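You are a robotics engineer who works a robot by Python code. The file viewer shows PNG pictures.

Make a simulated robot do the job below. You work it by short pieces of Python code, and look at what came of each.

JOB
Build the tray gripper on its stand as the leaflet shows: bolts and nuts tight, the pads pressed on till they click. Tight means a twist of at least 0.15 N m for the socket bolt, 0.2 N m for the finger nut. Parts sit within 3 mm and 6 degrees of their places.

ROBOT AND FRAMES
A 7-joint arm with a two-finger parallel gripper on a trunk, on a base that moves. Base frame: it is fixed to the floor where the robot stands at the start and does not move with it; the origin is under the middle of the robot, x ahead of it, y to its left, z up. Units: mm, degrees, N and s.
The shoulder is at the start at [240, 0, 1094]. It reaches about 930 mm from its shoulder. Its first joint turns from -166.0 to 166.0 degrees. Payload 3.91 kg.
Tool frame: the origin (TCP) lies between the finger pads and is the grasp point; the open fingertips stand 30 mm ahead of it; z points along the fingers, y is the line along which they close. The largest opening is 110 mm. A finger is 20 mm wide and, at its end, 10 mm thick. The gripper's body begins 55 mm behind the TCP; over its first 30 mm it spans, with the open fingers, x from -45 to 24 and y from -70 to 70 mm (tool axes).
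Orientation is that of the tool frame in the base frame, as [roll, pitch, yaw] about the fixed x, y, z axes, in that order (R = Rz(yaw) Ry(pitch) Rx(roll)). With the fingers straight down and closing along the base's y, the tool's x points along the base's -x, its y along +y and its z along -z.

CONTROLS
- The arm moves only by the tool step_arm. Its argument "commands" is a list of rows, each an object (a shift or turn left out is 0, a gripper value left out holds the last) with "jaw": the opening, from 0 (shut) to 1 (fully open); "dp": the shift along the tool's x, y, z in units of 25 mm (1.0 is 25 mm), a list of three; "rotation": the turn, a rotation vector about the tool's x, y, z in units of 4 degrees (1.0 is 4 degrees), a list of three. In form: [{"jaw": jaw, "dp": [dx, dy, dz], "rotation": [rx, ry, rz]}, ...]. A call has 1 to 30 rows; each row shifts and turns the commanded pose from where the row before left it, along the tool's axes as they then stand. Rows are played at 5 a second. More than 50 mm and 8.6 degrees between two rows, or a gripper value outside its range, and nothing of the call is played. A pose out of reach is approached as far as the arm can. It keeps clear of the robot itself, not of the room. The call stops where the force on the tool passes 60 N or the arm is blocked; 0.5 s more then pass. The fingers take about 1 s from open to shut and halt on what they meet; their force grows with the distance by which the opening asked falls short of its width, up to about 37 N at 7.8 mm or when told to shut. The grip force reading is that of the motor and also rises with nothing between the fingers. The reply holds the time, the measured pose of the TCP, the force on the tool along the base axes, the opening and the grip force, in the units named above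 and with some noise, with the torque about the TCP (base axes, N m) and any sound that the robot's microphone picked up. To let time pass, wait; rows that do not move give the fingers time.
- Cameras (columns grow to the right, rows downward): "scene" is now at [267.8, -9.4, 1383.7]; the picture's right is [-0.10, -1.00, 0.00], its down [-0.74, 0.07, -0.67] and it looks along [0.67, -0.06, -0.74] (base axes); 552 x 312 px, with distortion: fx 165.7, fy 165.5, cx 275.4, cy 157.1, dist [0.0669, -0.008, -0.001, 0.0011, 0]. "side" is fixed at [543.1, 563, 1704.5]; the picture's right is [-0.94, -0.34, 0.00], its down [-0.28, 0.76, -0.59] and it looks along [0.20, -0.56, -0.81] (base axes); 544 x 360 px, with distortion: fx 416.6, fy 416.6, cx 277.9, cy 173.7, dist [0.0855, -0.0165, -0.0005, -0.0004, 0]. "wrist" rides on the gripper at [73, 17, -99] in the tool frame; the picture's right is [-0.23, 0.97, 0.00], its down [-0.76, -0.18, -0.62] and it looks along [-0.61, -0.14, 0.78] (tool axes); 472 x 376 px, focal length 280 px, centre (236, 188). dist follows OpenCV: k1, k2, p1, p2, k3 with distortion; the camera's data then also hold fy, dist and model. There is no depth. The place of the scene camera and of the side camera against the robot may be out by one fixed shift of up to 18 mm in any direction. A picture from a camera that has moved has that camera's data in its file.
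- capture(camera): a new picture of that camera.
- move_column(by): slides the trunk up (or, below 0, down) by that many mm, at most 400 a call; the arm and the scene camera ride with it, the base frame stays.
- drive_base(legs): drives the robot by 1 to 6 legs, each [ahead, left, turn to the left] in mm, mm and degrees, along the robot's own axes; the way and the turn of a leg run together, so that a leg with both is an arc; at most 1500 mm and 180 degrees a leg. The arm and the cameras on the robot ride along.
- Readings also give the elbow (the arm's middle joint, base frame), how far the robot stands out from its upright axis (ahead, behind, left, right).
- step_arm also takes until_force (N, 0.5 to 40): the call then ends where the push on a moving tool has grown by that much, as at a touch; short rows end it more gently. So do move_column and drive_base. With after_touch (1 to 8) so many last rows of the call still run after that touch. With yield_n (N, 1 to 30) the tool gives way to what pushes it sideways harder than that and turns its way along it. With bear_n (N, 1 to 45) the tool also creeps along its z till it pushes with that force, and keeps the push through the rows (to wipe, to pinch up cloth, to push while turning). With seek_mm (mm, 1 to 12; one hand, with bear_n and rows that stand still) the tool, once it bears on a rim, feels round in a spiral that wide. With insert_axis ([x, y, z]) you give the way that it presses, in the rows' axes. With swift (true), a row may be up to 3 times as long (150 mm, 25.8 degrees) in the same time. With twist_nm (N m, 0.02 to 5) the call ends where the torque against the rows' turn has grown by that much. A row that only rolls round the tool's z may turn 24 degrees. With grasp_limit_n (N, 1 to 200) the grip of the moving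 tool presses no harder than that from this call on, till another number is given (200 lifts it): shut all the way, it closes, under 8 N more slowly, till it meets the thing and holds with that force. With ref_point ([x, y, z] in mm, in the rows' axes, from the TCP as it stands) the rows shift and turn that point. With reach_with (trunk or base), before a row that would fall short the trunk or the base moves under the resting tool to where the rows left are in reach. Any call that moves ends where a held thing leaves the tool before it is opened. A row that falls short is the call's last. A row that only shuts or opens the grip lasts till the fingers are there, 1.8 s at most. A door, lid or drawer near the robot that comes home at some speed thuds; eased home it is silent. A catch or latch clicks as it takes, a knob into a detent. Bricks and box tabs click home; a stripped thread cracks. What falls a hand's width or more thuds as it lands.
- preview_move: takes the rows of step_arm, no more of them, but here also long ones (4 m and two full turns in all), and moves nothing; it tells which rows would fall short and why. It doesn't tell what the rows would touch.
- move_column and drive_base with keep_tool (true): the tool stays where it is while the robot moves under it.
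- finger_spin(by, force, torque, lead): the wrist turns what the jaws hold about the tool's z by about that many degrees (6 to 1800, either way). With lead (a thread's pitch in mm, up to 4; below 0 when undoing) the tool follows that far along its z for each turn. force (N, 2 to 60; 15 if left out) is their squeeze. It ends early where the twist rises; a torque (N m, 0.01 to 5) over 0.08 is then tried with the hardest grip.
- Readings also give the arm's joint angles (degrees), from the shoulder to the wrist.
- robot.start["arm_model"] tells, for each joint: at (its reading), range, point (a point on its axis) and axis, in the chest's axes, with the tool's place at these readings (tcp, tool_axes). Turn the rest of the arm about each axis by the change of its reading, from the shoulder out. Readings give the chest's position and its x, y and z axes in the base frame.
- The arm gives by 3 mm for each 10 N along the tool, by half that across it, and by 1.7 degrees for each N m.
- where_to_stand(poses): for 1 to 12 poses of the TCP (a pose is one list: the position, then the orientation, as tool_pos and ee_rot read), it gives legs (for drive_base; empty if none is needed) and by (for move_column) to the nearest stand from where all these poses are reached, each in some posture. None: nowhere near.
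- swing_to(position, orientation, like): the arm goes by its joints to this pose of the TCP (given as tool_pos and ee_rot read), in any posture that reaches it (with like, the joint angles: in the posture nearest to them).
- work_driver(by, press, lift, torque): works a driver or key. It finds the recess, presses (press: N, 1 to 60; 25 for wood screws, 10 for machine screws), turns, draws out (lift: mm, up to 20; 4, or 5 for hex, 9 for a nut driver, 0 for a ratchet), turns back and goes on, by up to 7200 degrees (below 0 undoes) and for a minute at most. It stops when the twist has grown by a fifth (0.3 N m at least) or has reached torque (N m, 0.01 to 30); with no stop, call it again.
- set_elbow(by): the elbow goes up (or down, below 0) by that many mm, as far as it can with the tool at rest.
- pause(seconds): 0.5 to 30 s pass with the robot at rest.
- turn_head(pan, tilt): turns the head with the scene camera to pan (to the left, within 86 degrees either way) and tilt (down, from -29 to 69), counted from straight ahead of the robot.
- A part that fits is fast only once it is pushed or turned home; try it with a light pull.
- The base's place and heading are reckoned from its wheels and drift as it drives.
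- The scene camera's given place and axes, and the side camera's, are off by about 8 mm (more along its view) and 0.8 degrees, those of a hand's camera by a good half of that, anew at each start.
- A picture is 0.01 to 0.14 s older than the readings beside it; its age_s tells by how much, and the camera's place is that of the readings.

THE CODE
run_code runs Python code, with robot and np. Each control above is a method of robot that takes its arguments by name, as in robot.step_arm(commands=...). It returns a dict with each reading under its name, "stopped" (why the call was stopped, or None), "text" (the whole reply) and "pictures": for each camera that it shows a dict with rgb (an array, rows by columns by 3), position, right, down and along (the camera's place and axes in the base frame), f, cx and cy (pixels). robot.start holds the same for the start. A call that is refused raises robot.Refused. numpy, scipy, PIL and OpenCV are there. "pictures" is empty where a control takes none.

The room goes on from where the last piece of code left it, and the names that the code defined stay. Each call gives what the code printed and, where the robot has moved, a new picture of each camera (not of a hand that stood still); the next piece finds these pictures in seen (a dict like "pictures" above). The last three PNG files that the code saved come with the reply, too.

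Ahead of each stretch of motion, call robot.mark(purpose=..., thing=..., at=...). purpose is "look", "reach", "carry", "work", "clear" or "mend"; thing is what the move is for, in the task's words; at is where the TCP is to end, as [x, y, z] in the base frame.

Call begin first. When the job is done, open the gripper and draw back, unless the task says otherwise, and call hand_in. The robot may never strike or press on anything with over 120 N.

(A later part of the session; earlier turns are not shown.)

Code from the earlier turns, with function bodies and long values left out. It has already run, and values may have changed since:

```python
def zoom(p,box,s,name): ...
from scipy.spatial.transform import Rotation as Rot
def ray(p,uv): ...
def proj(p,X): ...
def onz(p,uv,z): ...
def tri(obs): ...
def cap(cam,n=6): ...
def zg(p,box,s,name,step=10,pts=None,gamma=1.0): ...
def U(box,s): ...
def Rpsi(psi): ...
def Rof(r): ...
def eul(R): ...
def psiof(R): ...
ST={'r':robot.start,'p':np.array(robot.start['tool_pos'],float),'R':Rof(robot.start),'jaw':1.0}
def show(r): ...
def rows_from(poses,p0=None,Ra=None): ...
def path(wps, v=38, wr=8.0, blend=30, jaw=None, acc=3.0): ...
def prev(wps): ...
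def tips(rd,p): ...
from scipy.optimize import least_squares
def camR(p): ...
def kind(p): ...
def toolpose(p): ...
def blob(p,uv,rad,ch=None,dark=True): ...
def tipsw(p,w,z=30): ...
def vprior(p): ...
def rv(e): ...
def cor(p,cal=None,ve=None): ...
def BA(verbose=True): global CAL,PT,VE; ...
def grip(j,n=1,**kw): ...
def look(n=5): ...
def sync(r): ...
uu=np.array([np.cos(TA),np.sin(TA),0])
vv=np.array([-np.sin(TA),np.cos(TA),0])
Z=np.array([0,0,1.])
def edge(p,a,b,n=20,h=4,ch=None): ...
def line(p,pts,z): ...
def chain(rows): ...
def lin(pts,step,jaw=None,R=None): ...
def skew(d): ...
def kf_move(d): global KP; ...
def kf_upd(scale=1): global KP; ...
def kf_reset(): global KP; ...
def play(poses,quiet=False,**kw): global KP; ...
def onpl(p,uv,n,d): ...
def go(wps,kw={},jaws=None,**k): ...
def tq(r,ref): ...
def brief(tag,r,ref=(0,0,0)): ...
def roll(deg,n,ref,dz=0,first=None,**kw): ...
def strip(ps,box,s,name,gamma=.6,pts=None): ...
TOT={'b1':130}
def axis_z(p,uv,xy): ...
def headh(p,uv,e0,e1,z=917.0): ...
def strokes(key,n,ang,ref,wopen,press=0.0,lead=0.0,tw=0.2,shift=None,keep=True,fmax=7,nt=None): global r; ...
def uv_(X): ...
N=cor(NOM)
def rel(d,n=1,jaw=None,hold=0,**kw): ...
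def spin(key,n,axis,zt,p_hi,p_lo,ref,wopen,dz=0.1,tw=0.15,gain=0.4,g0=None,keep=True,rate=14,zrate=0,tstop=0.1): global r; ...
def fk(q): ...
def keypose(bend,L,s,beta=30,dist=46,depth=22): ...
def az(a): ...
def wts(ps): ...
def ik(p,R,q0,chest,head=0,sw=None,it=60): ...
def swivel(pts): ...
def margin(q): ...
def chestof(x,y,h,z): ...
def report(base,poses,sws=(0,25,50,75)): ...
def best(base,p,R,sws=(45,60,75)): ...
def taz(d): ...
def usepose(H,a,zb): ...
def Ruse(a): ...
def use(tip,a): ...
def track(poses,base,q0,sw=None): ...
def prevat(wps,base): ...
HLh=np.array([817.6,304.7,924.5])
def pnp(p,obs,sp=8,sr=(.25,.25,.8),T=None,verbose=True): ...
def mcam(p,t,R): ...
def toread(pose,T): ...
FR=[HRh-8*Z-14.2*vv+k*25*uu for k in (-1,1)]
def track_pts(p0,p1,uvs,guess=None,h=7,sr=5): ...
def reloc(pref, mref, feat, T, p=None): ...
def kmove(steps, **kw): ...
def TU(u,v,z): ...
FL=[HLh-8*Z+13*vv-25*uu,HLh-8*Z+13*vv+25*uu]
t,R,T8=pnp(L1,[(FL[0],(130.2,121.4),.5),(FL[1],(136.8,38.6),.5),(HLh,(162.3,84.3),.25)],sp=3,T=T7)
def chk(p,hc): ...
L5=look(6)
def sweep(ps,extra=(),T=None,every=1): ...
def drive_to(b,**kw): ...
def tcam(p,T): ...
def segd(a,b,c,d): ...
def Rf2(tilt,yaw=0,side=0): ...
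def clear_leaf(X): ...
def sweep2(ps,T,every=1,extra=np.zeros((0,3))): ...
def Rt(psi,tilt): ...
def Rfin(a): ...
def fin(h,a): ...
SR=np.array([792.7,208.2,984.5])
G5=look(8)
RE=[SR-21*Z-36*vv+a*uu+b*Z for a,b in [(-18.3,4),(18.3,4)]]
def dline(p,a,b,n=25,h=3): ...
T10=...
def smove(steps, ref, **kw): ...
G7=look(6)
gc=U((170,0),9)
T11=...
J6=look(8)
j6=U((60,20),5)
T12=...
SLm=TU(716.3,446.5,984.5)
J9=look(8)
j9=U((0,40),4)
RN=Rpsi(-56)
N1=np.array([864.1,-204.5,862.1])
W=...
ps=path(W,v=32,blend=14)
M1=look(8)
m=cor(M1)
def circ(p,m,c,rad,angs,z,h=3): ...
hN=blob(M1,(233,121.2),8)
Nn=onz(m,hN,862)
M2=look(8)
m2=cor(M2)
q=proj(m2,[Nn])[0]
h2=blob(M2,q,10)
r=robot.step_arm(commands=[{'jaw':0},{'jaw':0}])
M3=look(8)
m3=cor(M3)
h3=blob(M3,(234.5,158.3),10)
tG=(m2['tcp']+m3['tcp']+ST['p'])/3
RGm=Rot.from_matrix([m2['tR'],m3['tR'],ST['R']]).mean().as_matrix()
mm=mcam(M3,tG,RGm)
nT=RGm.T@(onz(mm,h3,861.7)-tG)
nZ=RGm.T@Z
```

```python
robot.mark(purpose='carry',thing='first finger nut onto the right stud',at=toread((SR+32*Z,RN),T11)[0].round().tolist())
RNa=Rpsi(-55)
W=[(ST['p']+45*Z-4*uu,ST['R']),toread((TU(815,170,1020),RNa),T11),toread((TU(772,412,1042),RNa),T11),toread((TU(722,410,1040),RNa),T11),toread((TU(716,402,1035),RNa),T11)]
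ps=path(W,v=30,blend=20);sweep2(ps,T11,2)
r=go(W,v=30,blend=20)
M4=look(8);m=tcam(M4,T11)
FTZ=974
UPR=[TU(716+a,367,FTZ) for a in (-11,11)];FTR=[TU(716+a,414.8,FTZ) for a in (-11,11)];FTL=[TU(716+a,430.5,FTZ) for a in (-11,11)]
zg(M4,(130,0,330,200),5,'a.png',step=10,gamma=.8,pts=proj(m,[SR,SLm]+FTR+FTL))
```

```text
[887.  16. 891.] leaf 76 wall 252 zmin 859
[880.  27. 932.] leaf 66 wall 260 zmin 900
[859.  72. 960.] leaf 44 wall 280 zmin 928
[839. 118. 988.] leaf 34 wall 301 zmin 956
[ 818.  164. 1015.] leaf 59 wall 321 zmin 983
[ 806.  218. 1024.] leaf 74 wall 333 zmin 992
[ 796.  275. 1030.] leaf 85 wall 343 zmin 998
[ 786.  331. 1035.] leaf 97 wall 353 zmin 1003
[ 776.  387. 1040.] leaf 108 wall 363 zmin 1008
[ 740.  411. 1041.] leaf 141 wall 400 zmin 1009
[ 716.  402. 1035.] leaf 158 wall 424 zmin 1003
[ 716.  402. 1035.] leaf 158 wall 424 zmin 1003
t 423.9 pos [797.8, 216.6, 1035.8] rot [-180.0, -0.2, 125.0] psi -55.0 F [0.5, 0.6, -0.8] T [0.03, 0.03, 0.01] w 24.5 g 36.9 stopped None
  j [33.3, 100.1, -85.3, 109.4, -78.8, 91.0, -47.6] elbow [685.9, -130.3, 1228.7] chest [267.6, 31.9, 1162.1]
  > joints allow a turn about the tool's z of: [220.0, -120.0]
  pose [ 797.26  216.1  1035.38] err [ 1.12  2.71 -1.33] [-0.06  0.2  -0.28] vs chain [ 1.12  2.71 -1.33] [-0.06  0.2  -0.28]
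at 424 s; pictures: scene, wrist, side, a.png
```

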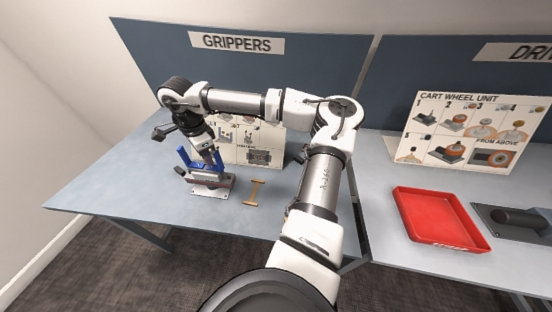

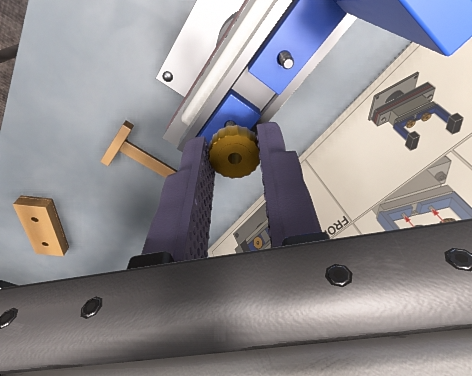

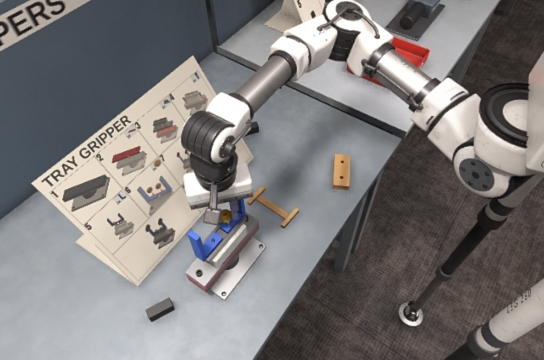

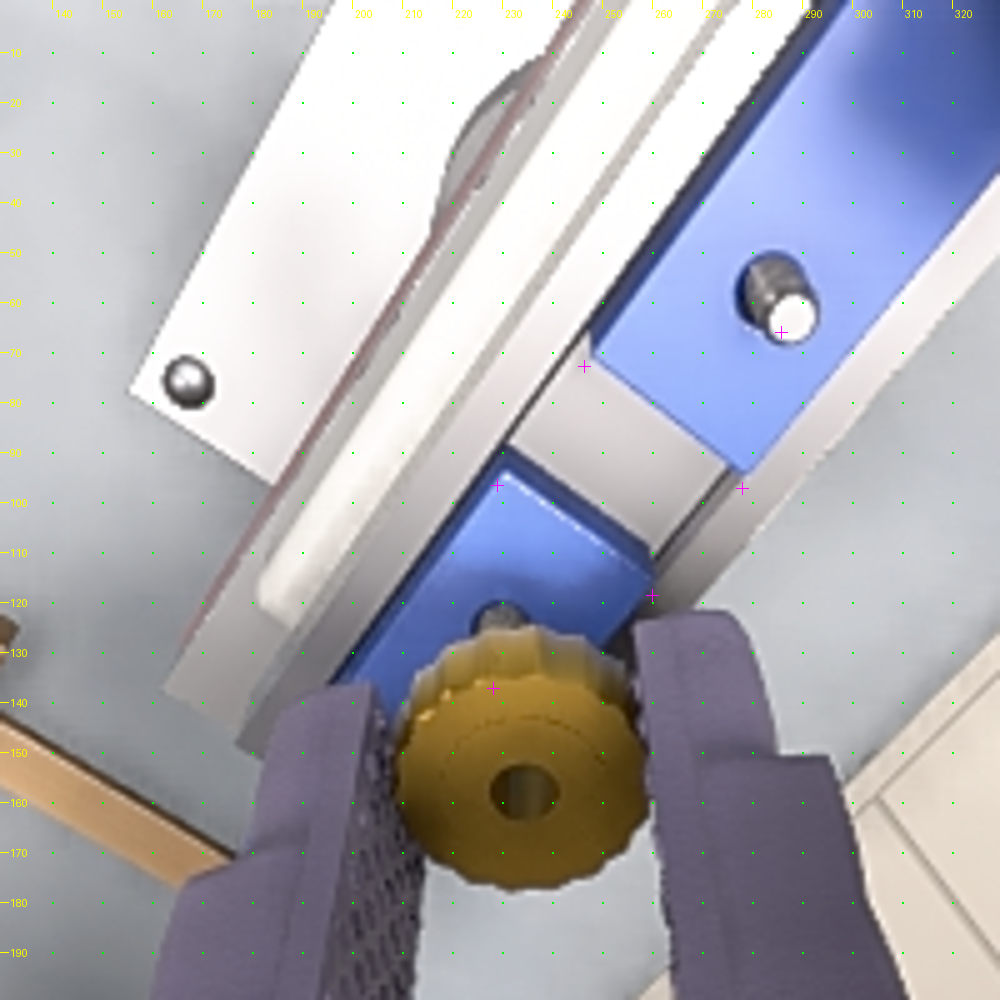

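```python
ma=U((130,0),5);l5=U((140,0),4)
OB={'G5':(G5,T10,{'SR':(174.0,61.3),'RE0':(172.6,97),'FR0':(181.8,95.5),'fBR':(240,31)}),
 'G7':(G7,T11,{'SR':gc(400,270),'RE0':gc(299,768),'RE1':gc(792,649),'FR1':gc(862,664)}),
 'J6':(J6,T12,{'SR':(129.3,108.0),'HL':j6(952,181),'FL1':j6(1046,293),'FR0':j6(80,256),'fR':j6(248,47),'RE1':j6(236,545),'hR':(132.7,101.9),'tR0':(145.3,84.2)}),
 'J9':(J9,T12,{'SR':j9(456,375),'SL':j9(722,317),'HL':j9(1016,128),'FL1':j9(1099,222),'FR0':j9(221,182),'RE1':j9(361,455),'RE0':j9(246,287),'tR0':j9(531,269),'tR1':j9(585,377),'tL0':j9(617,248),'tL1':j9(665,367),'hR':j9(472,349),'hL':j9(725,292)}),
 'M4':(M4,T11,{'SL':ma(791,317),'fR':ma(189,382),'FR0':ma(162,690),'RE0':ma(235,744),'tR0':ma(505,470),'tR1':ma(654,577),'tL0':ma(591,354),'tL1':ma(745,474),'hL':ma(771,289)}),
 'L5':(L5,T8,{'SL':l5(682,301),'SR':l5(793,389),'HL':l5(122,338),'RE1':None})}
X0={'SR':SR,'SL':SLm,'RE0':RE[0],'RE1':RE[1],'FR0':FR[0],'FR1':FR[1],'fBR':PT['stand_footBR'],'fR':PT['stand_footR'],'HL':HLh,'FL1':FL[1],'hR':SR-10.5*Z,'hL':SLm-10.5*Z,'tR0':FTR[0],'tR1':FTR[1],'tL0':FTL[0],'tL1':FTL[1]}
def bundle(OB,X0,sx=1.0):
    ks=list(X0);vs=list(OB);P0=[]
    for v in vs:
        c=tcam(OB[v][0],OB[v][1]);P0.append((c['tcp'],c['tR']))
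    def res(x):
        dX=x[:3*len(ks)].reshape(-1,3);dv=x[3*len(ks):].reshape(-1,6);X={k:X0[k]+dX[i] for i,k in enumerate(ks)};o=[dX.ravel()/sx]
        for j,v in enumerate(vs):
            t=P0[j][0]+dv[j,:3];R=rv(dv[j,3:])@P0[j][1];ob={k:u for k,u in OB[v][2].items() if u is not None}
            o+=[((proj(N,(np.array([X[k] for k in ob])-t)@R)-np.array(list(ob.values())))/.45).ravel(),dv[j,:3]/[2,2,1.2],dv[j,3:]/[.25,.25,.4]]
        o+=[(X['SR']-X['hR'])[:2]/.4,(X['SL']-X['hL'])[:2]/.4,[(X['SR'][2]-X['SL'][2])/.1],np.diff([X[k][2] for k in ('hR','hL','tR0','tR1','tL0','tL1')])/.15]
        return np.concatenate(o)
    s=least_squares(res,np.zeros(3*len(ks)+6*len(vs)),loss='soft_l1',f_scale=2);x=s.x
    X={k:X0[k]+x[3*i:3*i+3] for i,k in enumerate(ks)};dv=x[3*len(ks):].reshape(-1,6)
    print('cost',s.cost,len(s.fun))
    return X,{v:(P0[j][0]+dv[j,:3],rv(dv[j,3:])@P0[j][1]) for j,v in enumerate(vs)},dv
XB,PB,dv=bundle(OB,X0);print(dv)
for k in XB: print(k,uv_(XB[k]))
t4,R4=PB['M4'];nB=nT-13*nZ
print('nut bottom - stud',uv_(t4+R4@nB-XB['SR']),uv_(R4@nZ)*57.3)
m4=mcam(M4,t4,R4)
zg(M4,(205,100,265,150),16,'a.png',step=10,gamma=.7,pts=proj(m4,[np.r_[XB['SR'][:2],XB['hR'][2]]+3*az(a) for a in range(0,360,30)]+[XB['hR']+3.5*az(a) for a in range(15,360,30)]))
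```

```text
cost 15.192388193115683 176
[[ 0.12  0.23 -0.05 -0.06  0.02  0.14]
 [ 0.05  0.08  0.13 -0.03 -0.   -0.02]
 [ 0.41 -0.13  0.12  0.04  0.08 -0.08]
 [-1.35  0.1   0.18  0.08 -0.04  0.02]
 [-0.3  -1.46  0.43  0.05 -0.01 -0.22]
 [ 0.42 -1.28 -1.97  0.12  0.07  0.04]]
SR [716.07 398.92 984.52]
SL [716.29 446.49 984.53]
RE0 [698.26 362.94 968.25]
RE1 [734.26 362.59 967.48]
FR0 [691.01 333.35 916.67]
FR1 [741.08 332.98 916.56]
fBR [763.02 357.76 856.46]
fR [670.53 357.46 856.52]
HL [716.18 498.47 923.7 ]
FL1 [741.68 511.93 916.65]
hR [715.87 398.75 974.05]
hL [716.12 446.09 974.05]
tR0 [704.87 415.13 974.02]
tR1 [725.95 415.15 974.  ]
tL0 [705.01 430.49 973.99]
tL1 [726.74 430.27 974.  ]
nut bottom - stud [ 0.18  4.24 16.43] [ 0.28  0.42 57.3 ]
at 424 s; pictures: a.png
```

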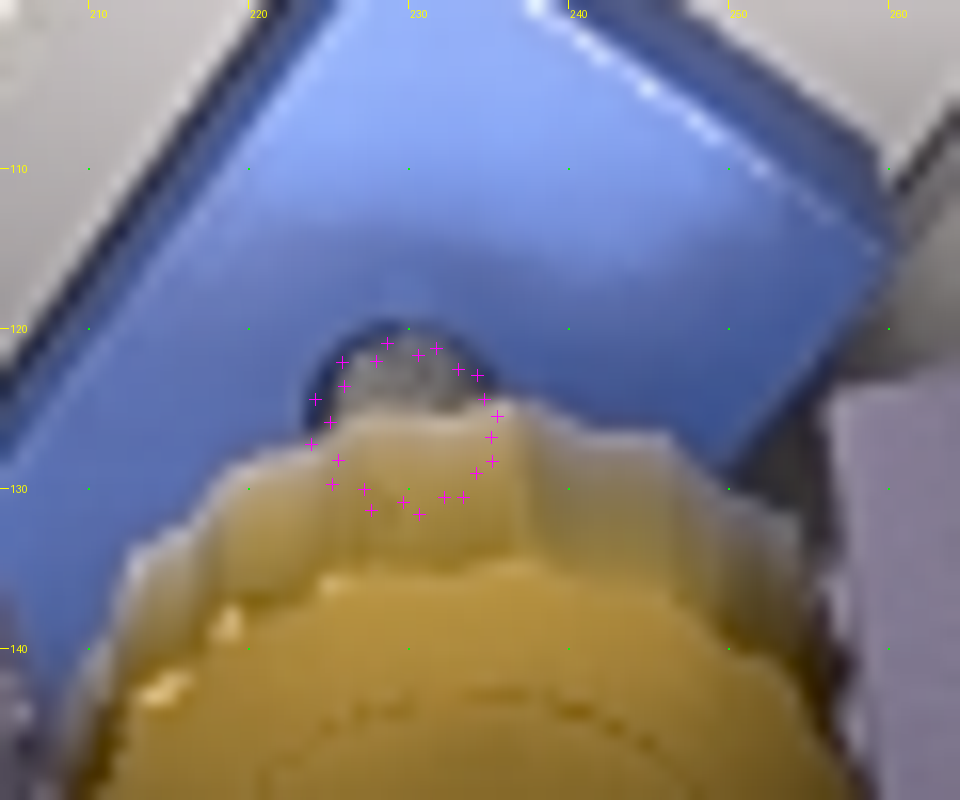

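```python
SRe=XB['SR']+.35*az(139)
c=cor(M4);D=R4@c['tR'].T;T13=(D,t4-D@c['tcp'])
nB=nT+np.array([0,-.05,13])
d=SRe+3.5*Z-(t4+R4@nB);w=np.degrees(np.cross(-R4[:,2],Z))*.7;print(d,w)
r=smove([(d*f,w*f) for f in (.2,.35,.3,.15)],nB)
featM=[(ma(791,317),984.5),(ma(189,382),856.5),(ma(505,466),972),(ma(591,354),974),(ma(745,474),974),(ma(162,690),916.6)]
M5,t5,R5=reloc(M4,m4,featM,T13)
print(uv_(t5+R5@nB-SRe),uv_(-R5[:,2])*57.3)
zg(M5,(150,30,330,200),5,'a.png',step=10,gamma=.8,pts=proj(mcam(M5,t5,R5),[XB[k] for k in ('SL','tR0','tR1','tL0','tL1','fR')]))
```

```text
[ -1.43  -3.82 -12.93] [ 0.01 -0.14  0.  ]
s t 424.9 [795.5, 212.9, 1023.9] psi -55.0 F [-0.7, -0.3, -0.2] T [0.01, -0.03, 0.01] Tax 0.01 w 24.5 g 36.8  []
pnp [ 0.47 -0.04 -0.21  0.07 -0.02 -0.04] res [[-0.2, -0.3], [-0.0, 0.0], [-0.0, 0.1], [0.2, 0.1], [0.1, 0.2], [-0.0, -0.2]]
[0.2  0.18 4.09] [ 0.15  0.02 57.3 ]
at 425 s; pictures: scene, wrist, side, a.png
```

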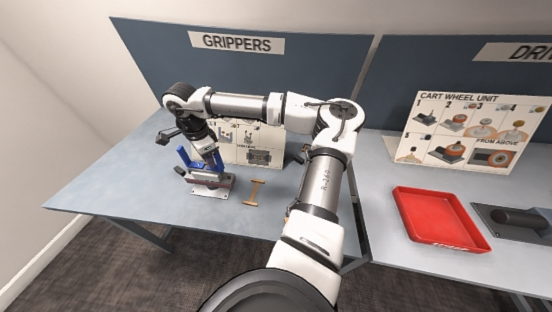

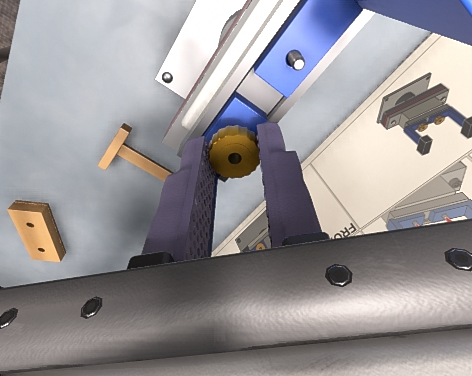

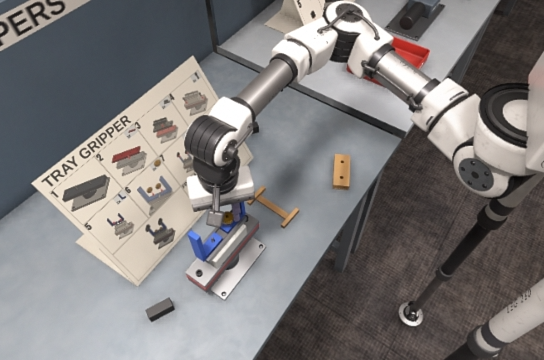

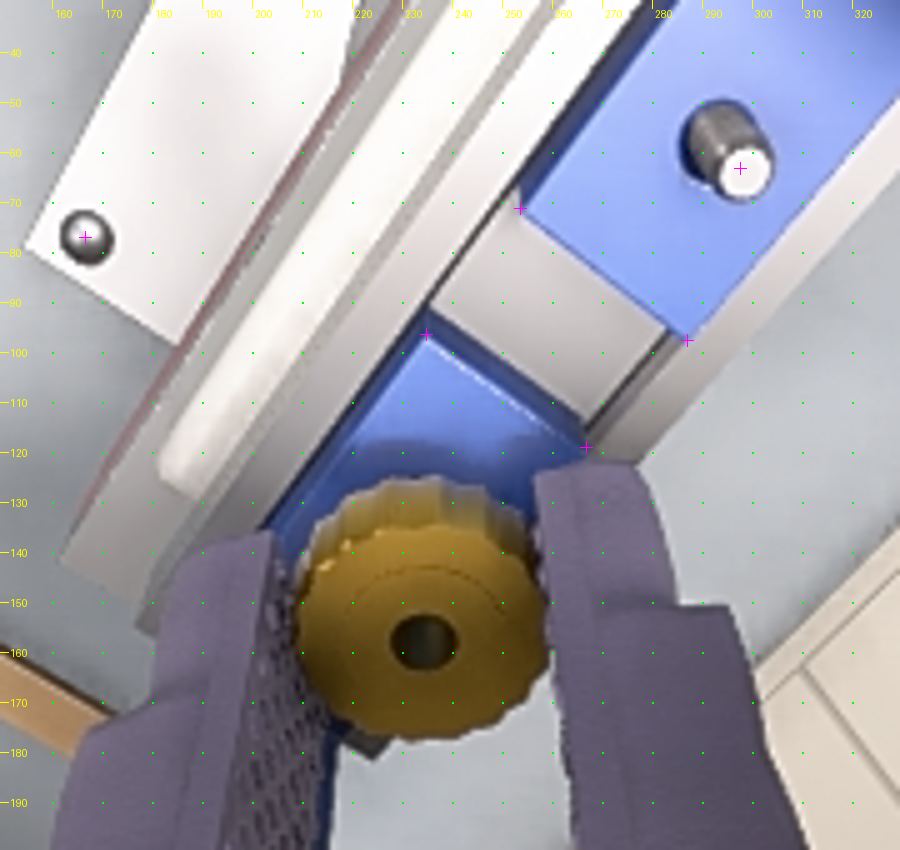

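```python
robot.mark(purpose='work',thing='start the first finger nut on its stud',at=(ST['p']-8*Z).round().tolist())
r=smove([(-1*Z-.1*uu-.1*vv,0)]*2+[(-.8*Z,0)]*16,nB,until_force=3)
M6,t6,R6=reloc(M4,m4,featM,T13)
print(uv_(t6+R6@nB-SRe),uv_(-R6[:,2])*57.3,blob(M6,h3,10),h3)
zg(M6,(150,30,330,200),5,'a.png',step=10,gamma=.8,pts=proj(mcam(M6,t6,R6),[XB[k] for k in ('SL','tR0','tR1','tL0','tL1','fR')]))
```

```text
s t 427.8 [795.3, 210.9, 1013.8] psi -55.0 F [0.4, -1.4, 0.0] T [-0.01, -0.07, 0.0] Tax -0.00 w 24.6 g 36.4 stopped in row 12: the force on the tool changed by as much as was asked; the commanded pose now lies on the row's line, as far along as the tool got []
pnp [ 0.37  0.71 -0.01  0.11  0.07 -0.07] res [[-0.6, -0.4], [-0.2, -0.0], [-0.0, 0.1], [0.2, 0.2], [0.6, 0.3], [-0.0, -0.3]]
[ 0.2  -0.09 -4.73] [ 0.15  0.   57.3 ] (np.float64(234.39226333133615), np.float64(158.75071150389456)) (np.float64(234.35151269270895), np.float64(158.0454966964182))
at 428 s; pictures: scene, wrist, side, a.png
```

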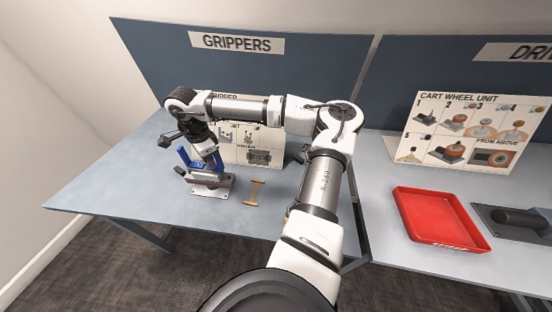

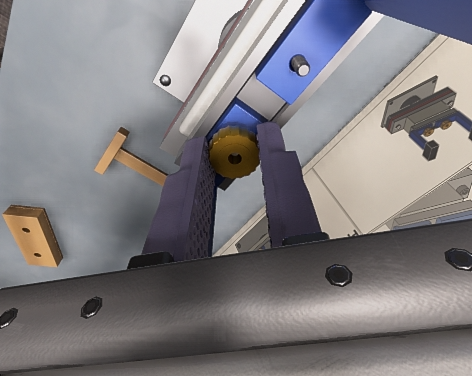

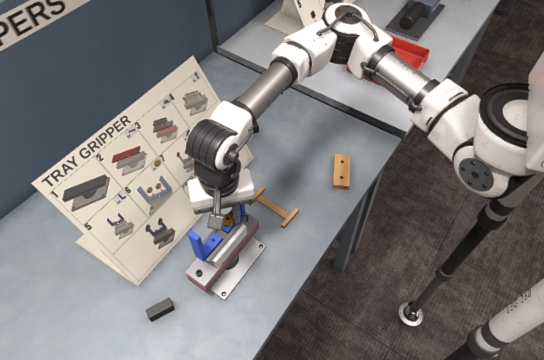

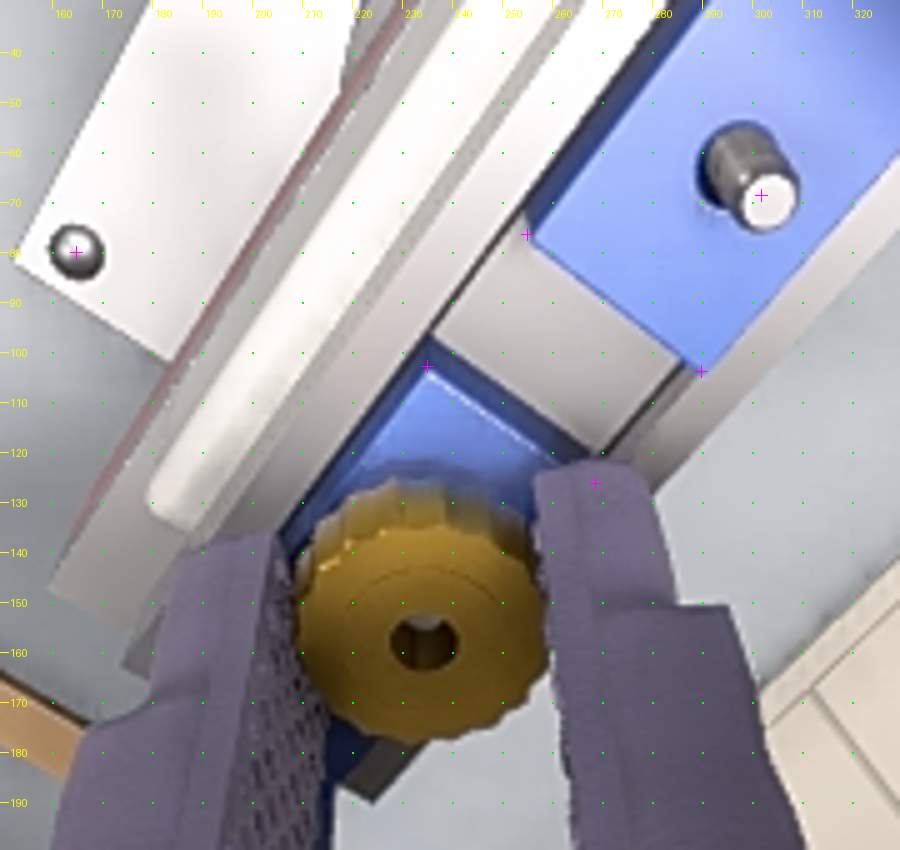

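```python
AXR=T13[0].T@(SRe-T13[1]);print(AXR,ST['p'])
robot.mark(purpose='work',thing='screw the first finger nut down',at=[round(AXR[0]),round(AXR[1]),1012])
nref=(0,-.2,25)
r=roll(100,7,nref,dz=1.3,twist_nm=.15);sync(r);brief('first',r,nref);TOT['nR']=100
PS=[look(3)]
if not r['stopped'] and np.linalg.norm(r['contact_force'])<12:
    spin('nR',2,AXR,1013.5-25,-55,-155,nref,31,dz=.5,tw=.15,rate=17)
strip(PS,(170,40,330,200),3,'a.png',gamma=.8)
```

```text
[795.57 212.25 985.8 ] [ 795.65  211.45 1014.23]
first t 429.5 [795.0, 211.0, 1013.6] psi -154.9 F [0.1, -0.1, 0.4] T [-0.03, -0.01, 0.01] Tax 0.01 w 24.6 g 37.1  []
199 ax[795.  210.5 988.6] Fb[0.2, 0.6, -0.1] Fs[2.3, 1.6, -0.7] t 434.0 [795.4, 211.7, 1014.1] psi -154.9 F [0.0, -1.3, -0.4] T [-0.03, -0.01, 0.01] Tax 0.01 w 24.1 g 37.5  []
300 ax[795.2 213.5 988.9] Fb[-0.2, -0.6, 0.8] Fs[-0.5, -0.3, -0.2] t 438.7 [796.1, 211.6, 1014.7] psi -155.0 F [4.2, -0.3, 0.2] T [0.05, 0.04, 0.03] Tax 0.03 w 24.5 g 37.1  []
at 439 s; pictures: scene, wrist, side, a.png
```

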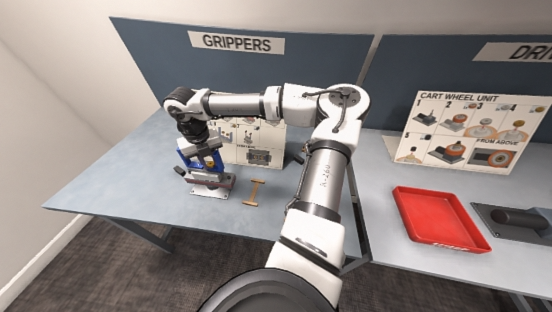

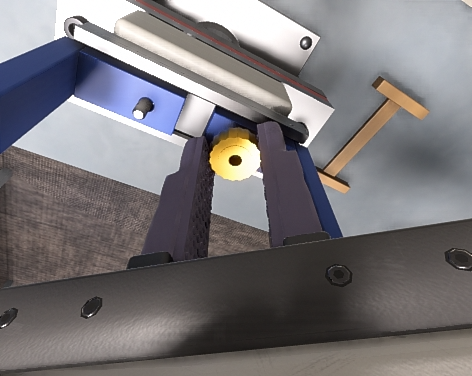

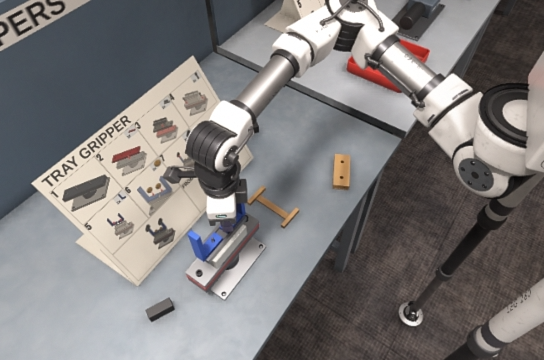

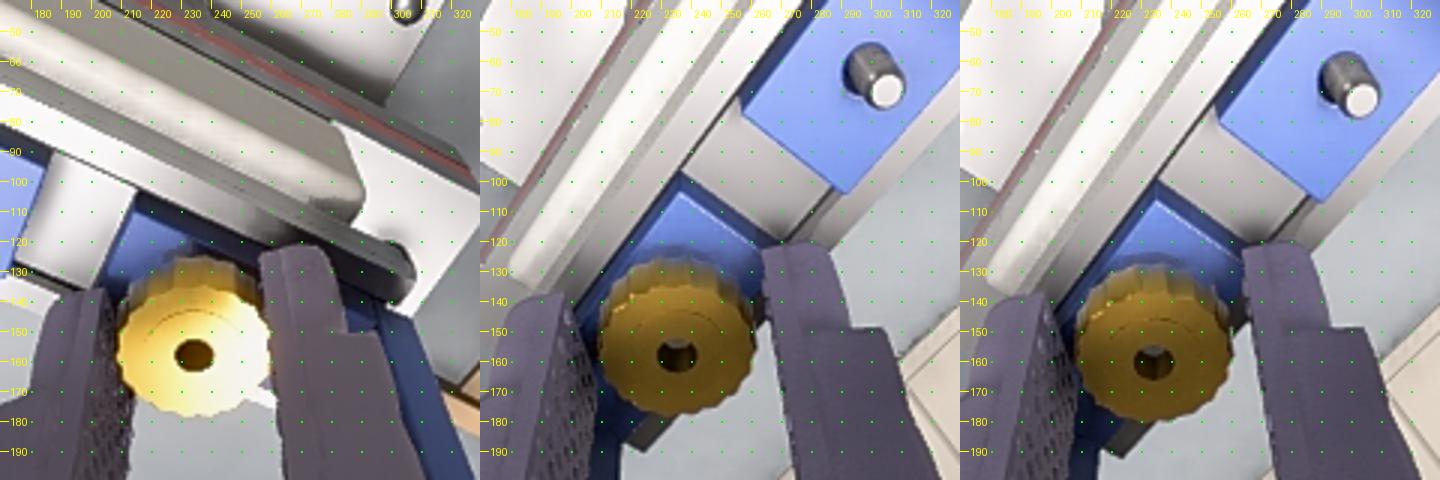

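```python
import io,contextlib
def quiet(f,*a,**k):
    with contextlib.redirect_stdout(io.StringIO()): return f(*a,**k)
def nutz(p,pref,mref,feat,T,axis,z=991):
    _,t,R=quiet(reloc,pref,mref,feat,T,p);m=mcam(p,t,R);a0=np.degrees(np.arctan2(*(axis-m['position'])[[1,0]]))
    for it in range(3):
        c,s=circ(p,m,axis,12.2,np.arange(a0-50,a0+51,3),z,2)
        dirv=np.array([np.cos(np.radians(a0)),np.sin(np.radians(a0))]);far=np.r_[c[:2]+c[2]*dirv,z]
        z=axis_z(m,proj(m,[far])[0],axis[:2]+12.2*dirv)[2]
    return round(z,2),uv_(t-axis).round(1).tolist()
m6r=mcam(M6,t6,R6);featM6=[(tuple(q),z) for q,(_,z) in zip(proj(m6r,[onz(m4,u,z) for u,z in featM]),featM)]
for p in [M6]+PS[1:]: print(nutz(p,M6,m6r,featM6,T13,SRe))
PS=[]
spin('nR',6,AXR,1013.5-25,-55,-155,nref,31,dz=.4,tw=.15,rate=20)
for p in PS: print(nutz(p,M6,m6r,featM6,T13,SRe))
strip(PS,(170,40,330,200),2,'a.png',gamma=.8)
```

```text
(np.float64(992.53), [0.4, 0.1, 28.4])
(np.float64(992.48), [0.1, -0.4, 27.9])
(np.float64(992.37), [-0.2, 0.8, 27.6])
399 ax[795.8 212.9 988.2] Fb[-0.2, 0.6, 0.3] Fs[1.2, -0.8, 0.8] t 443.1 [796.7, 212.3, 1013.2] psi -154.8 F [3.1, -1.3, 2.8] T [-0.04, 0.03, 0.04] Tax 0.04 w 24.1 g 36.9  []
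499 ax[794.2 212.  987.7] Fb[-0.9, 0.6, 0.2] Fs[2.2, 1.3, 0.7] t 447.9 [797.2, 212.0, 1011.1] psi -154.7 F [6.9, -2.4, 2.3] T [0.06, -0.12, 0.01] Tax 0.01 w 24.2 g 37.1  []
599 ax[793.7 212.5 987.9] Fb[0.0, -0.8, -0.7] Fs[2.6, 0.5, -0.3] t 452.6 [797.0, 212.0, 1012.2] psi -154.9 F [6.5, -2.1, -0.3] T [-0.07, -0.22, 0.0] Tax 0.00 w 24.9 g 37.3  []
699 ax[793.5 213.8 987.4] Fb[0.7, 0.1, -0.1] Fs[2.5, 2.0, -0.1] t 457.1 [797.7, 213.1, 1012.5] psi -155.1 F [9.6, -1.0, -0.2] T [0.16, -0.19, 0.05] Tax 0.05 w 24.4 g 37.0  []
799 ax[791.1 213.  988.4] Fb[0.1, -1.0, -0.8] Fs[5.3, 3.4, -0.3] t 462.2 [797.0, 212.8, 1012.7] psi -155.1 F [14.3, 1.4, 2.5] T [0.16, -0.36, 0.05] Tax 0.05 w 25.1 g 37.3  []
(np.float64(991.98), [-0.3, 0.7, 27.3])
(np.float64(991.65), [-1.9, 0.7, 25.9])
(np.float64(991.55), [-1.8, 0.7, 27.1])
(np.float64(991.36), [-2.6, 1.8, 27.3])
(np.float64(991.34), [-3.7, 0.4, 28.2])
at 462 s; pictures: scene, wrist, side, a.png
```

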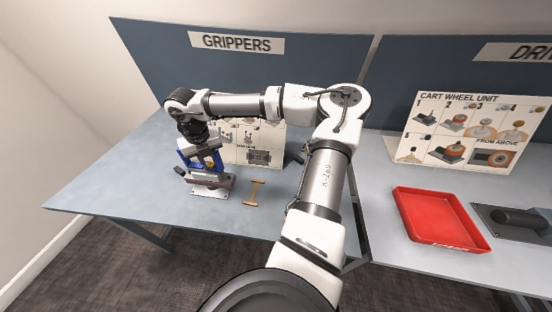

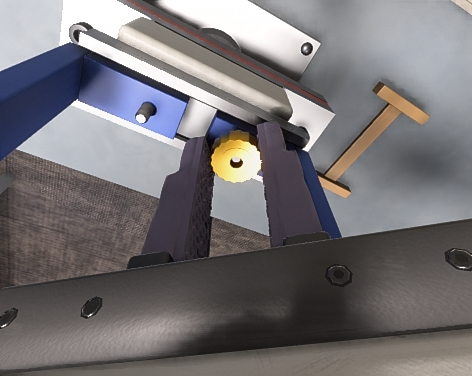

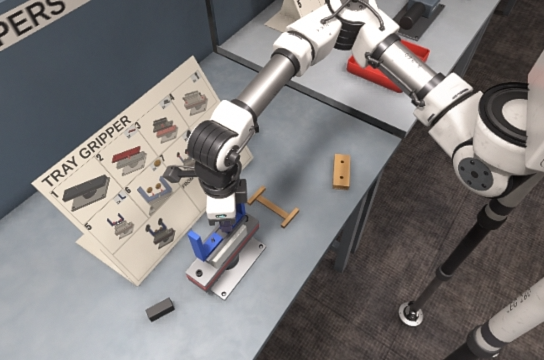

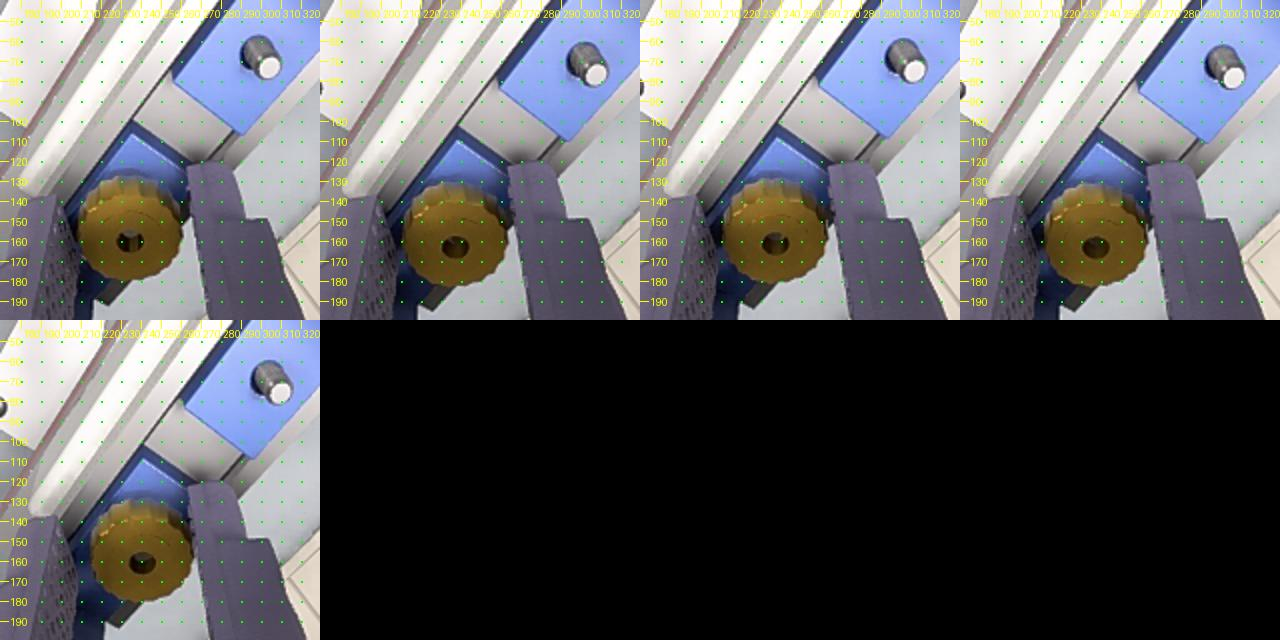

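```python
def spin2(key,n,meas,zt,p_hi,p_lo,wopen=31,pend=np.zeros(3),dz=.3,tw=.14,rate=20,tstop=.1,ref=(0,-.2,25),gain=.75):
    global r
    ref=np.array(ref,float)
    for k in range(n):
        ang=(p_hi-psiof(ST['R'])+90)%360-90;nr=int(max(np.ceil(abs(ang)/21),1))
        rows=([{'dp':(ST['R'].T@pend/25).tolist()}] if np.linalg.norm(pend)>.3 else [])+[{'jaw':wopen/110}]+[{'rotation':[0,0,-ang/nr/4]} for i in range(nr)];pend=np.zeros(3)
        r=robot.step_arm(commands=rows,ref_point=ref.tolist());sync(r);fb=r['contact_force']
        p=look(3);PS.append(p)
        if np.linalg.norm(fb)>4 or r['stopped']: brief('BACK',r,ref);return
        z,off=meas(p);e=np.array([off[0],off[1],off[2]-zt])
        if np.abs(e).max()>5: print('odd',z,off);return
        e=e*(np.abs(e)>[.45,.45,.6]);d=-gain*(e[0]*uu+e[1]*vv+e[2]*Z)
        ang=p_hi-p_lo;nr=int(np.ceil(ang/rate))
        first=([{'dp':(ST['R'].T@d/25).tolist()}] if np.linalg.norm(d)>0 else [])+[{'jaw':0}]
        r=roll(ang,nr,ref,dz=dz,first=first,twist_nm=tw);sync(r)
        done=(p_hi-psiof(ST['R'])+90)%360-90;TOT[key]=TOT.get(key,0)+done
        brief('%d z%.2f off%s'%(TOT[key],z,off),r,ref)
        if r['stopped'] or tq(r,ref)>tstop or np.linalg.norm(r['contact_force'])>12: return
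measR=lambda p:nutz(p,M6,m6r,featM6,T13,SRe)
PS=[]
spin2('nR',5,measR,27.3,-55,-155,pend=3.6*uu+.3*vv)
strip(PS,(170,40,330,200),2,'a.png',gamma=.8)
```

```text
900 z990.97 off[0.6, 0.3, 26.9] t 466.8 [796.7, 211.5, 1013.5] psi -155.2 F [5.7, -0.4, 3.5] T [0.0, -0.02, 0.0] Tax 0.00 w 24.3 g 36.7  []
999 z990.53 off[-1.6, 1.0, 25.9] t 471.4 [796.7, 211.5, 1012.1] psi -154.6 F [0.5, 2.9, -0.7] T [-0.04, -0.08, 0.02] Tax 0.02 w 24.4 g 36.8  []
1100 z989.91 off[0.1, 1.2, 26.6] t 476.0 [795.4, 212.5, 1013.5] psi -155.2 F [3.1, 0.1, 0.6] T [-0.07, -0.01, 0.02] Tax 0.02 w 25.0 g 37.4  []
1199 z990.02 off[0.7, -0.7, 25.8] t 480.4 [795.1, 211.7, 1012.2] psi -154.6 F [0.4, -0.9, -0.1] T [0.0, 0.02, 0.0] Tax -0.00 w 24.1 g 37.0  []
1300 z989.44 off[0.5, -0.4, 26.0] t 484.7 [796.4, 210.8, 1014.4] psi -155.1 F [4.5, 2.0, -0.8] T [0.03, -0.1, 0.01] Tax 0.01 w 24.4 g 36.9  []
at 485 s; pictures: scene, wrist, side, a.png
```

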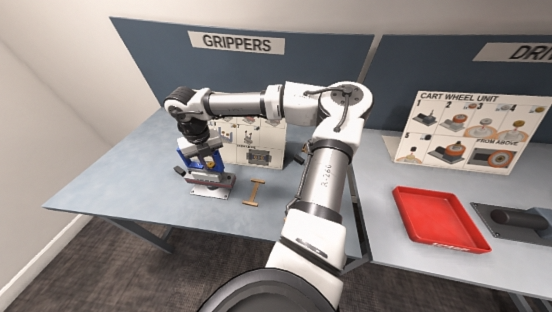

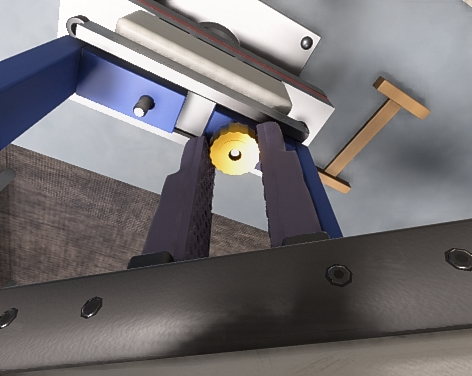

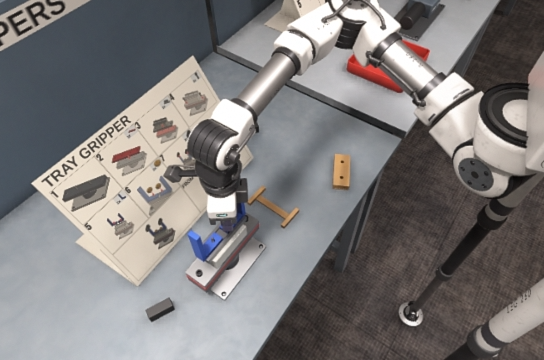

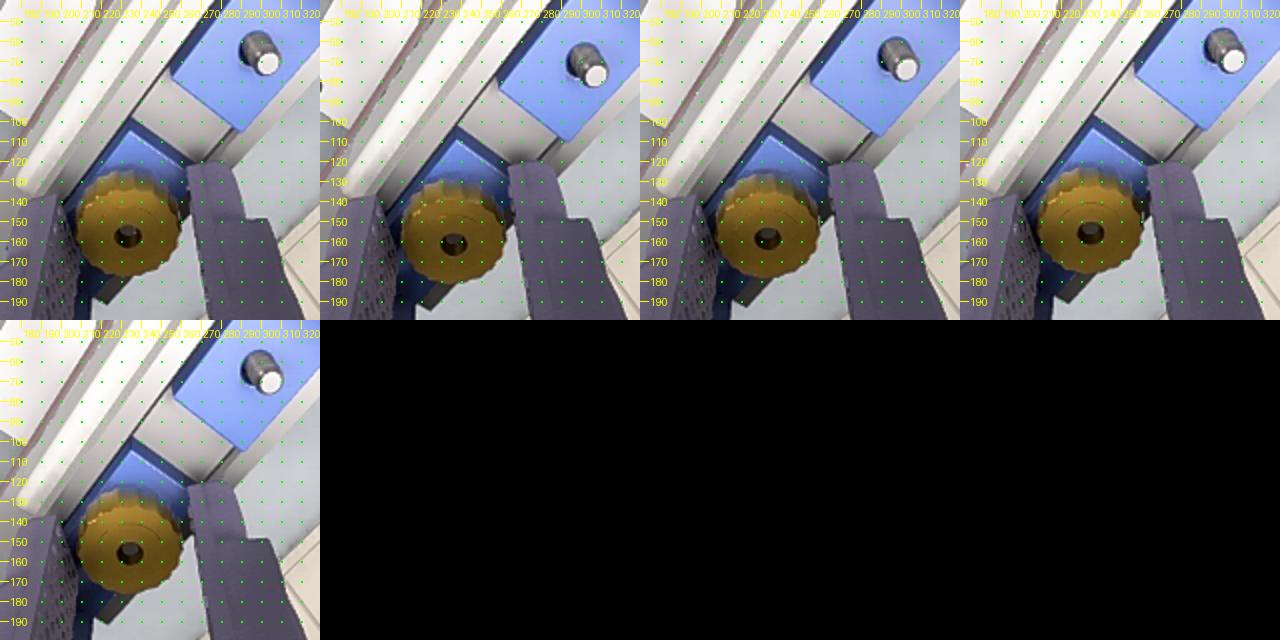

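```python
PS=[]
spin2('nR',8,measR,26.4,-56,-153,pend=.6*uu+.5*vv-.6*Z)
strip(PS,(170,40,330,200),2,'a.png',gamma=.8)
```

```text
1396 z989.24 off[-1.0, 0.5, 26.7] t 489.2 [795.9, 211.5, 1013.1] psi -152.9 F [-1.7, 3.7, 0.2] T [-0.02, -0.02, 0.02] Tax 0.02 w 24.8 g 37.0  []
1470 z989.03 off[0.3, -1.1, 24.8] t 493.5 [795.7, 211.5, 1011.0] psi -129.3 F [-0.3, 0.2, -0.4] T [0.11, -0.03, -0.22] Tax -0.22 w 24.0 g 37.1 stopped in row 7: the torque grew by the amount asked; the commanded pose is now the measured one []
at 494 s; pictures: scene, wrist, side, a.png
```

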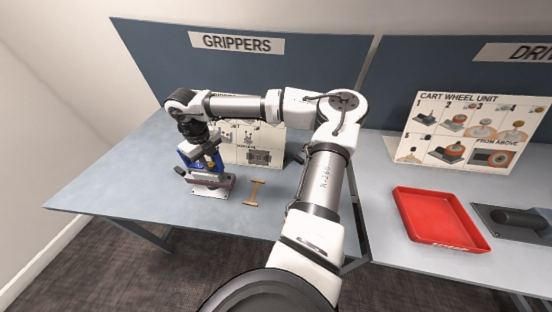

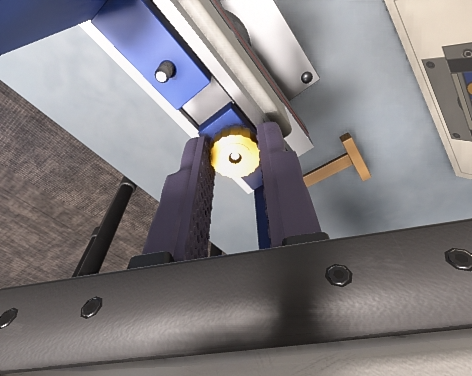

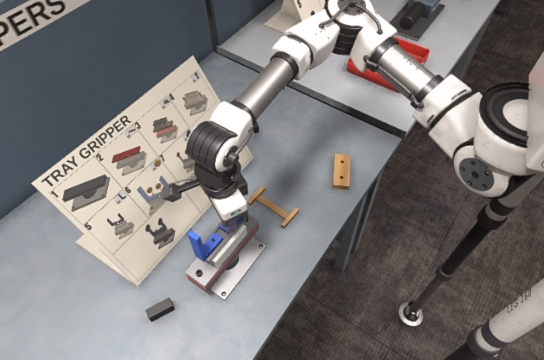

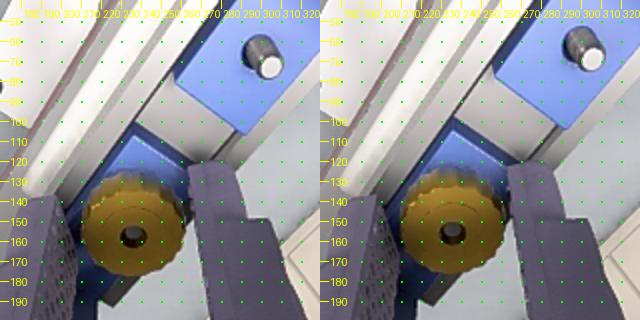

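```python
robot.mark(purpose='work',thing='tighten the first finger nut',at=ST['p'].round().tolist())
PS=[look(3)]
for a,n in ((6,3),(5,3),(5,3)):
    r=roll(a,n,nref);sync(r);brief('t',r,nref);PS.append(look(3))
    if tq(r,nref)>.36 or r['stopped']: break
strip(PS,(195,115,275,190),5,'a.png',gamma=1.6)
```

```text
t t 494.4 [795.3, 211.1, 1011.0] psi -134.0 F [0.8, -1.0, 0.5] T [-0.03, -0.01, 0.36] Tax 0.36 w 24.7 g 37.1  []
at 494 s; pictures: scene, wrist, side, a.png
```

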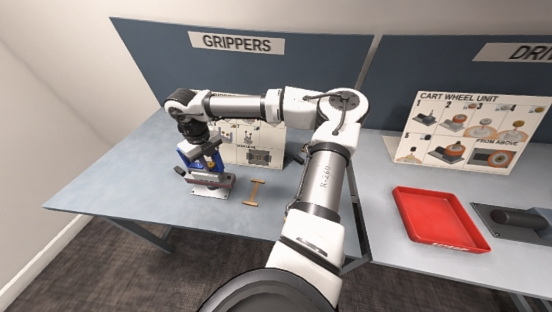

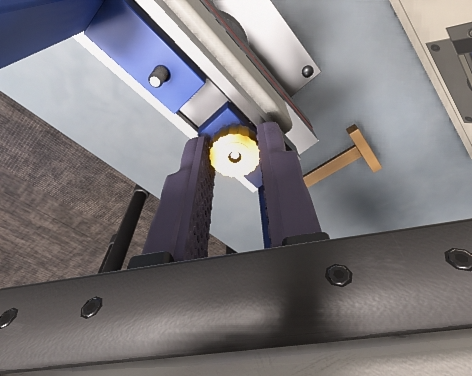

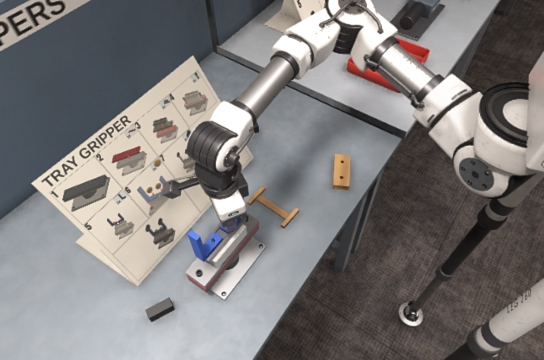

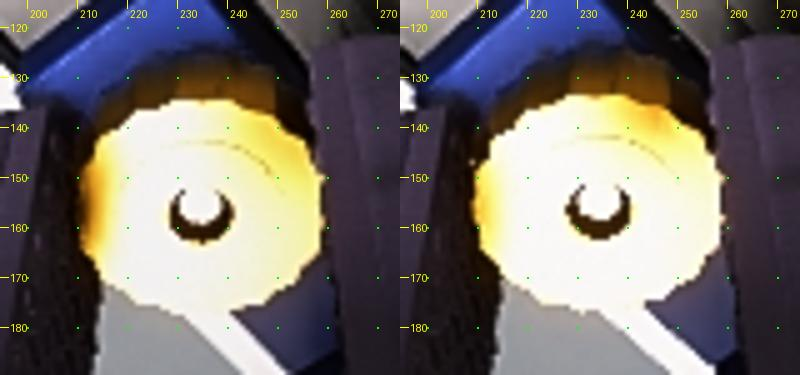

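```python
robot.mark(purpose='clear',thing='first finger nut',at=toread((TU(775,412,1042),RN),T13)[0].round().tolist())
r=grip(32/110);kf_reset();M7=look(5)
N2=np.array([919.8,-314.7,862.1]);RN2=Rpsi(-92)
W=[(ST['p']+27*Z+3*vv,ST['R']),toread((TU(778,410,1044),Rpsi(-122)),T13),toread((TU(800,150,1030),Rpsi(-104)),T11),toread((N2+105*Z-35*uu+30*vv,RN2),T11),toread((N2+60*Z,RN2),T11)]
ps=path(W,v=28,blend=12);sweep2(ps,T11,2);prev(W)
zg(M7,(130,30,330,200),4,'a.png',step=10,gamma=1)
```

```text
t 494.9 pos [795.2, 211.2, 1011.0] rot [179.8, 0.0, 45.1] psi -134.9 F [0.8, 0.7, 0.9] T [0.02, 0.02, -0.01] w 32.1 g 0.1 stopped None
  j [34.0, 103.5, -91.2, 111.0, -78.0, 84.3, 32.0] elbow [679.3, -130.7, 1246.4] chest [269.4, 30.6, 1162.6]
  > mean force: [0.41, -0.27, 0.54]
  > joints allow a turn about the tool's z of: [140.0, -200.0]
[ 716.  401. 1018.] leaf 155 wall 413 zmin 986
[ 744.  407. 1039.] leaf 141 wall 393 zmin 1007
[ 780.  391. 1043.] leaf 110 wall 367 zmin 1011
[ 784.  336. 1040.] leaf 104 wall 363 zmin 1008
[ 789.  281. 1037.] leaf 99 wall 359 zmin 1005
[ 794.  226. 1034.] leaf 93 wall 356 zmin 1002
[ 798.  171. 1031.] leaf 87 wall 352 zmin 999
[ 818.  123. 1021.] leaf 73 wall 331 zmin 989
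[ 849.   79. 1007.] leaf 63 wall 299 zmin 975
[879.  35. 993.] leaf 55 wall 267 zmin 961
[909.  -9. 979.] leaf 63 wall 235 zmin 947
[939. -50. 961.] leaf 98 wall 204 zmin 929
[964. -72. 929.] leaf 122 wall 179 zmin 897
[969. -76. 922.] leaf 127 wall 174 zmin 890
every row is in reach
at 495 s; pictures: scene, wrist, side, a.png
```

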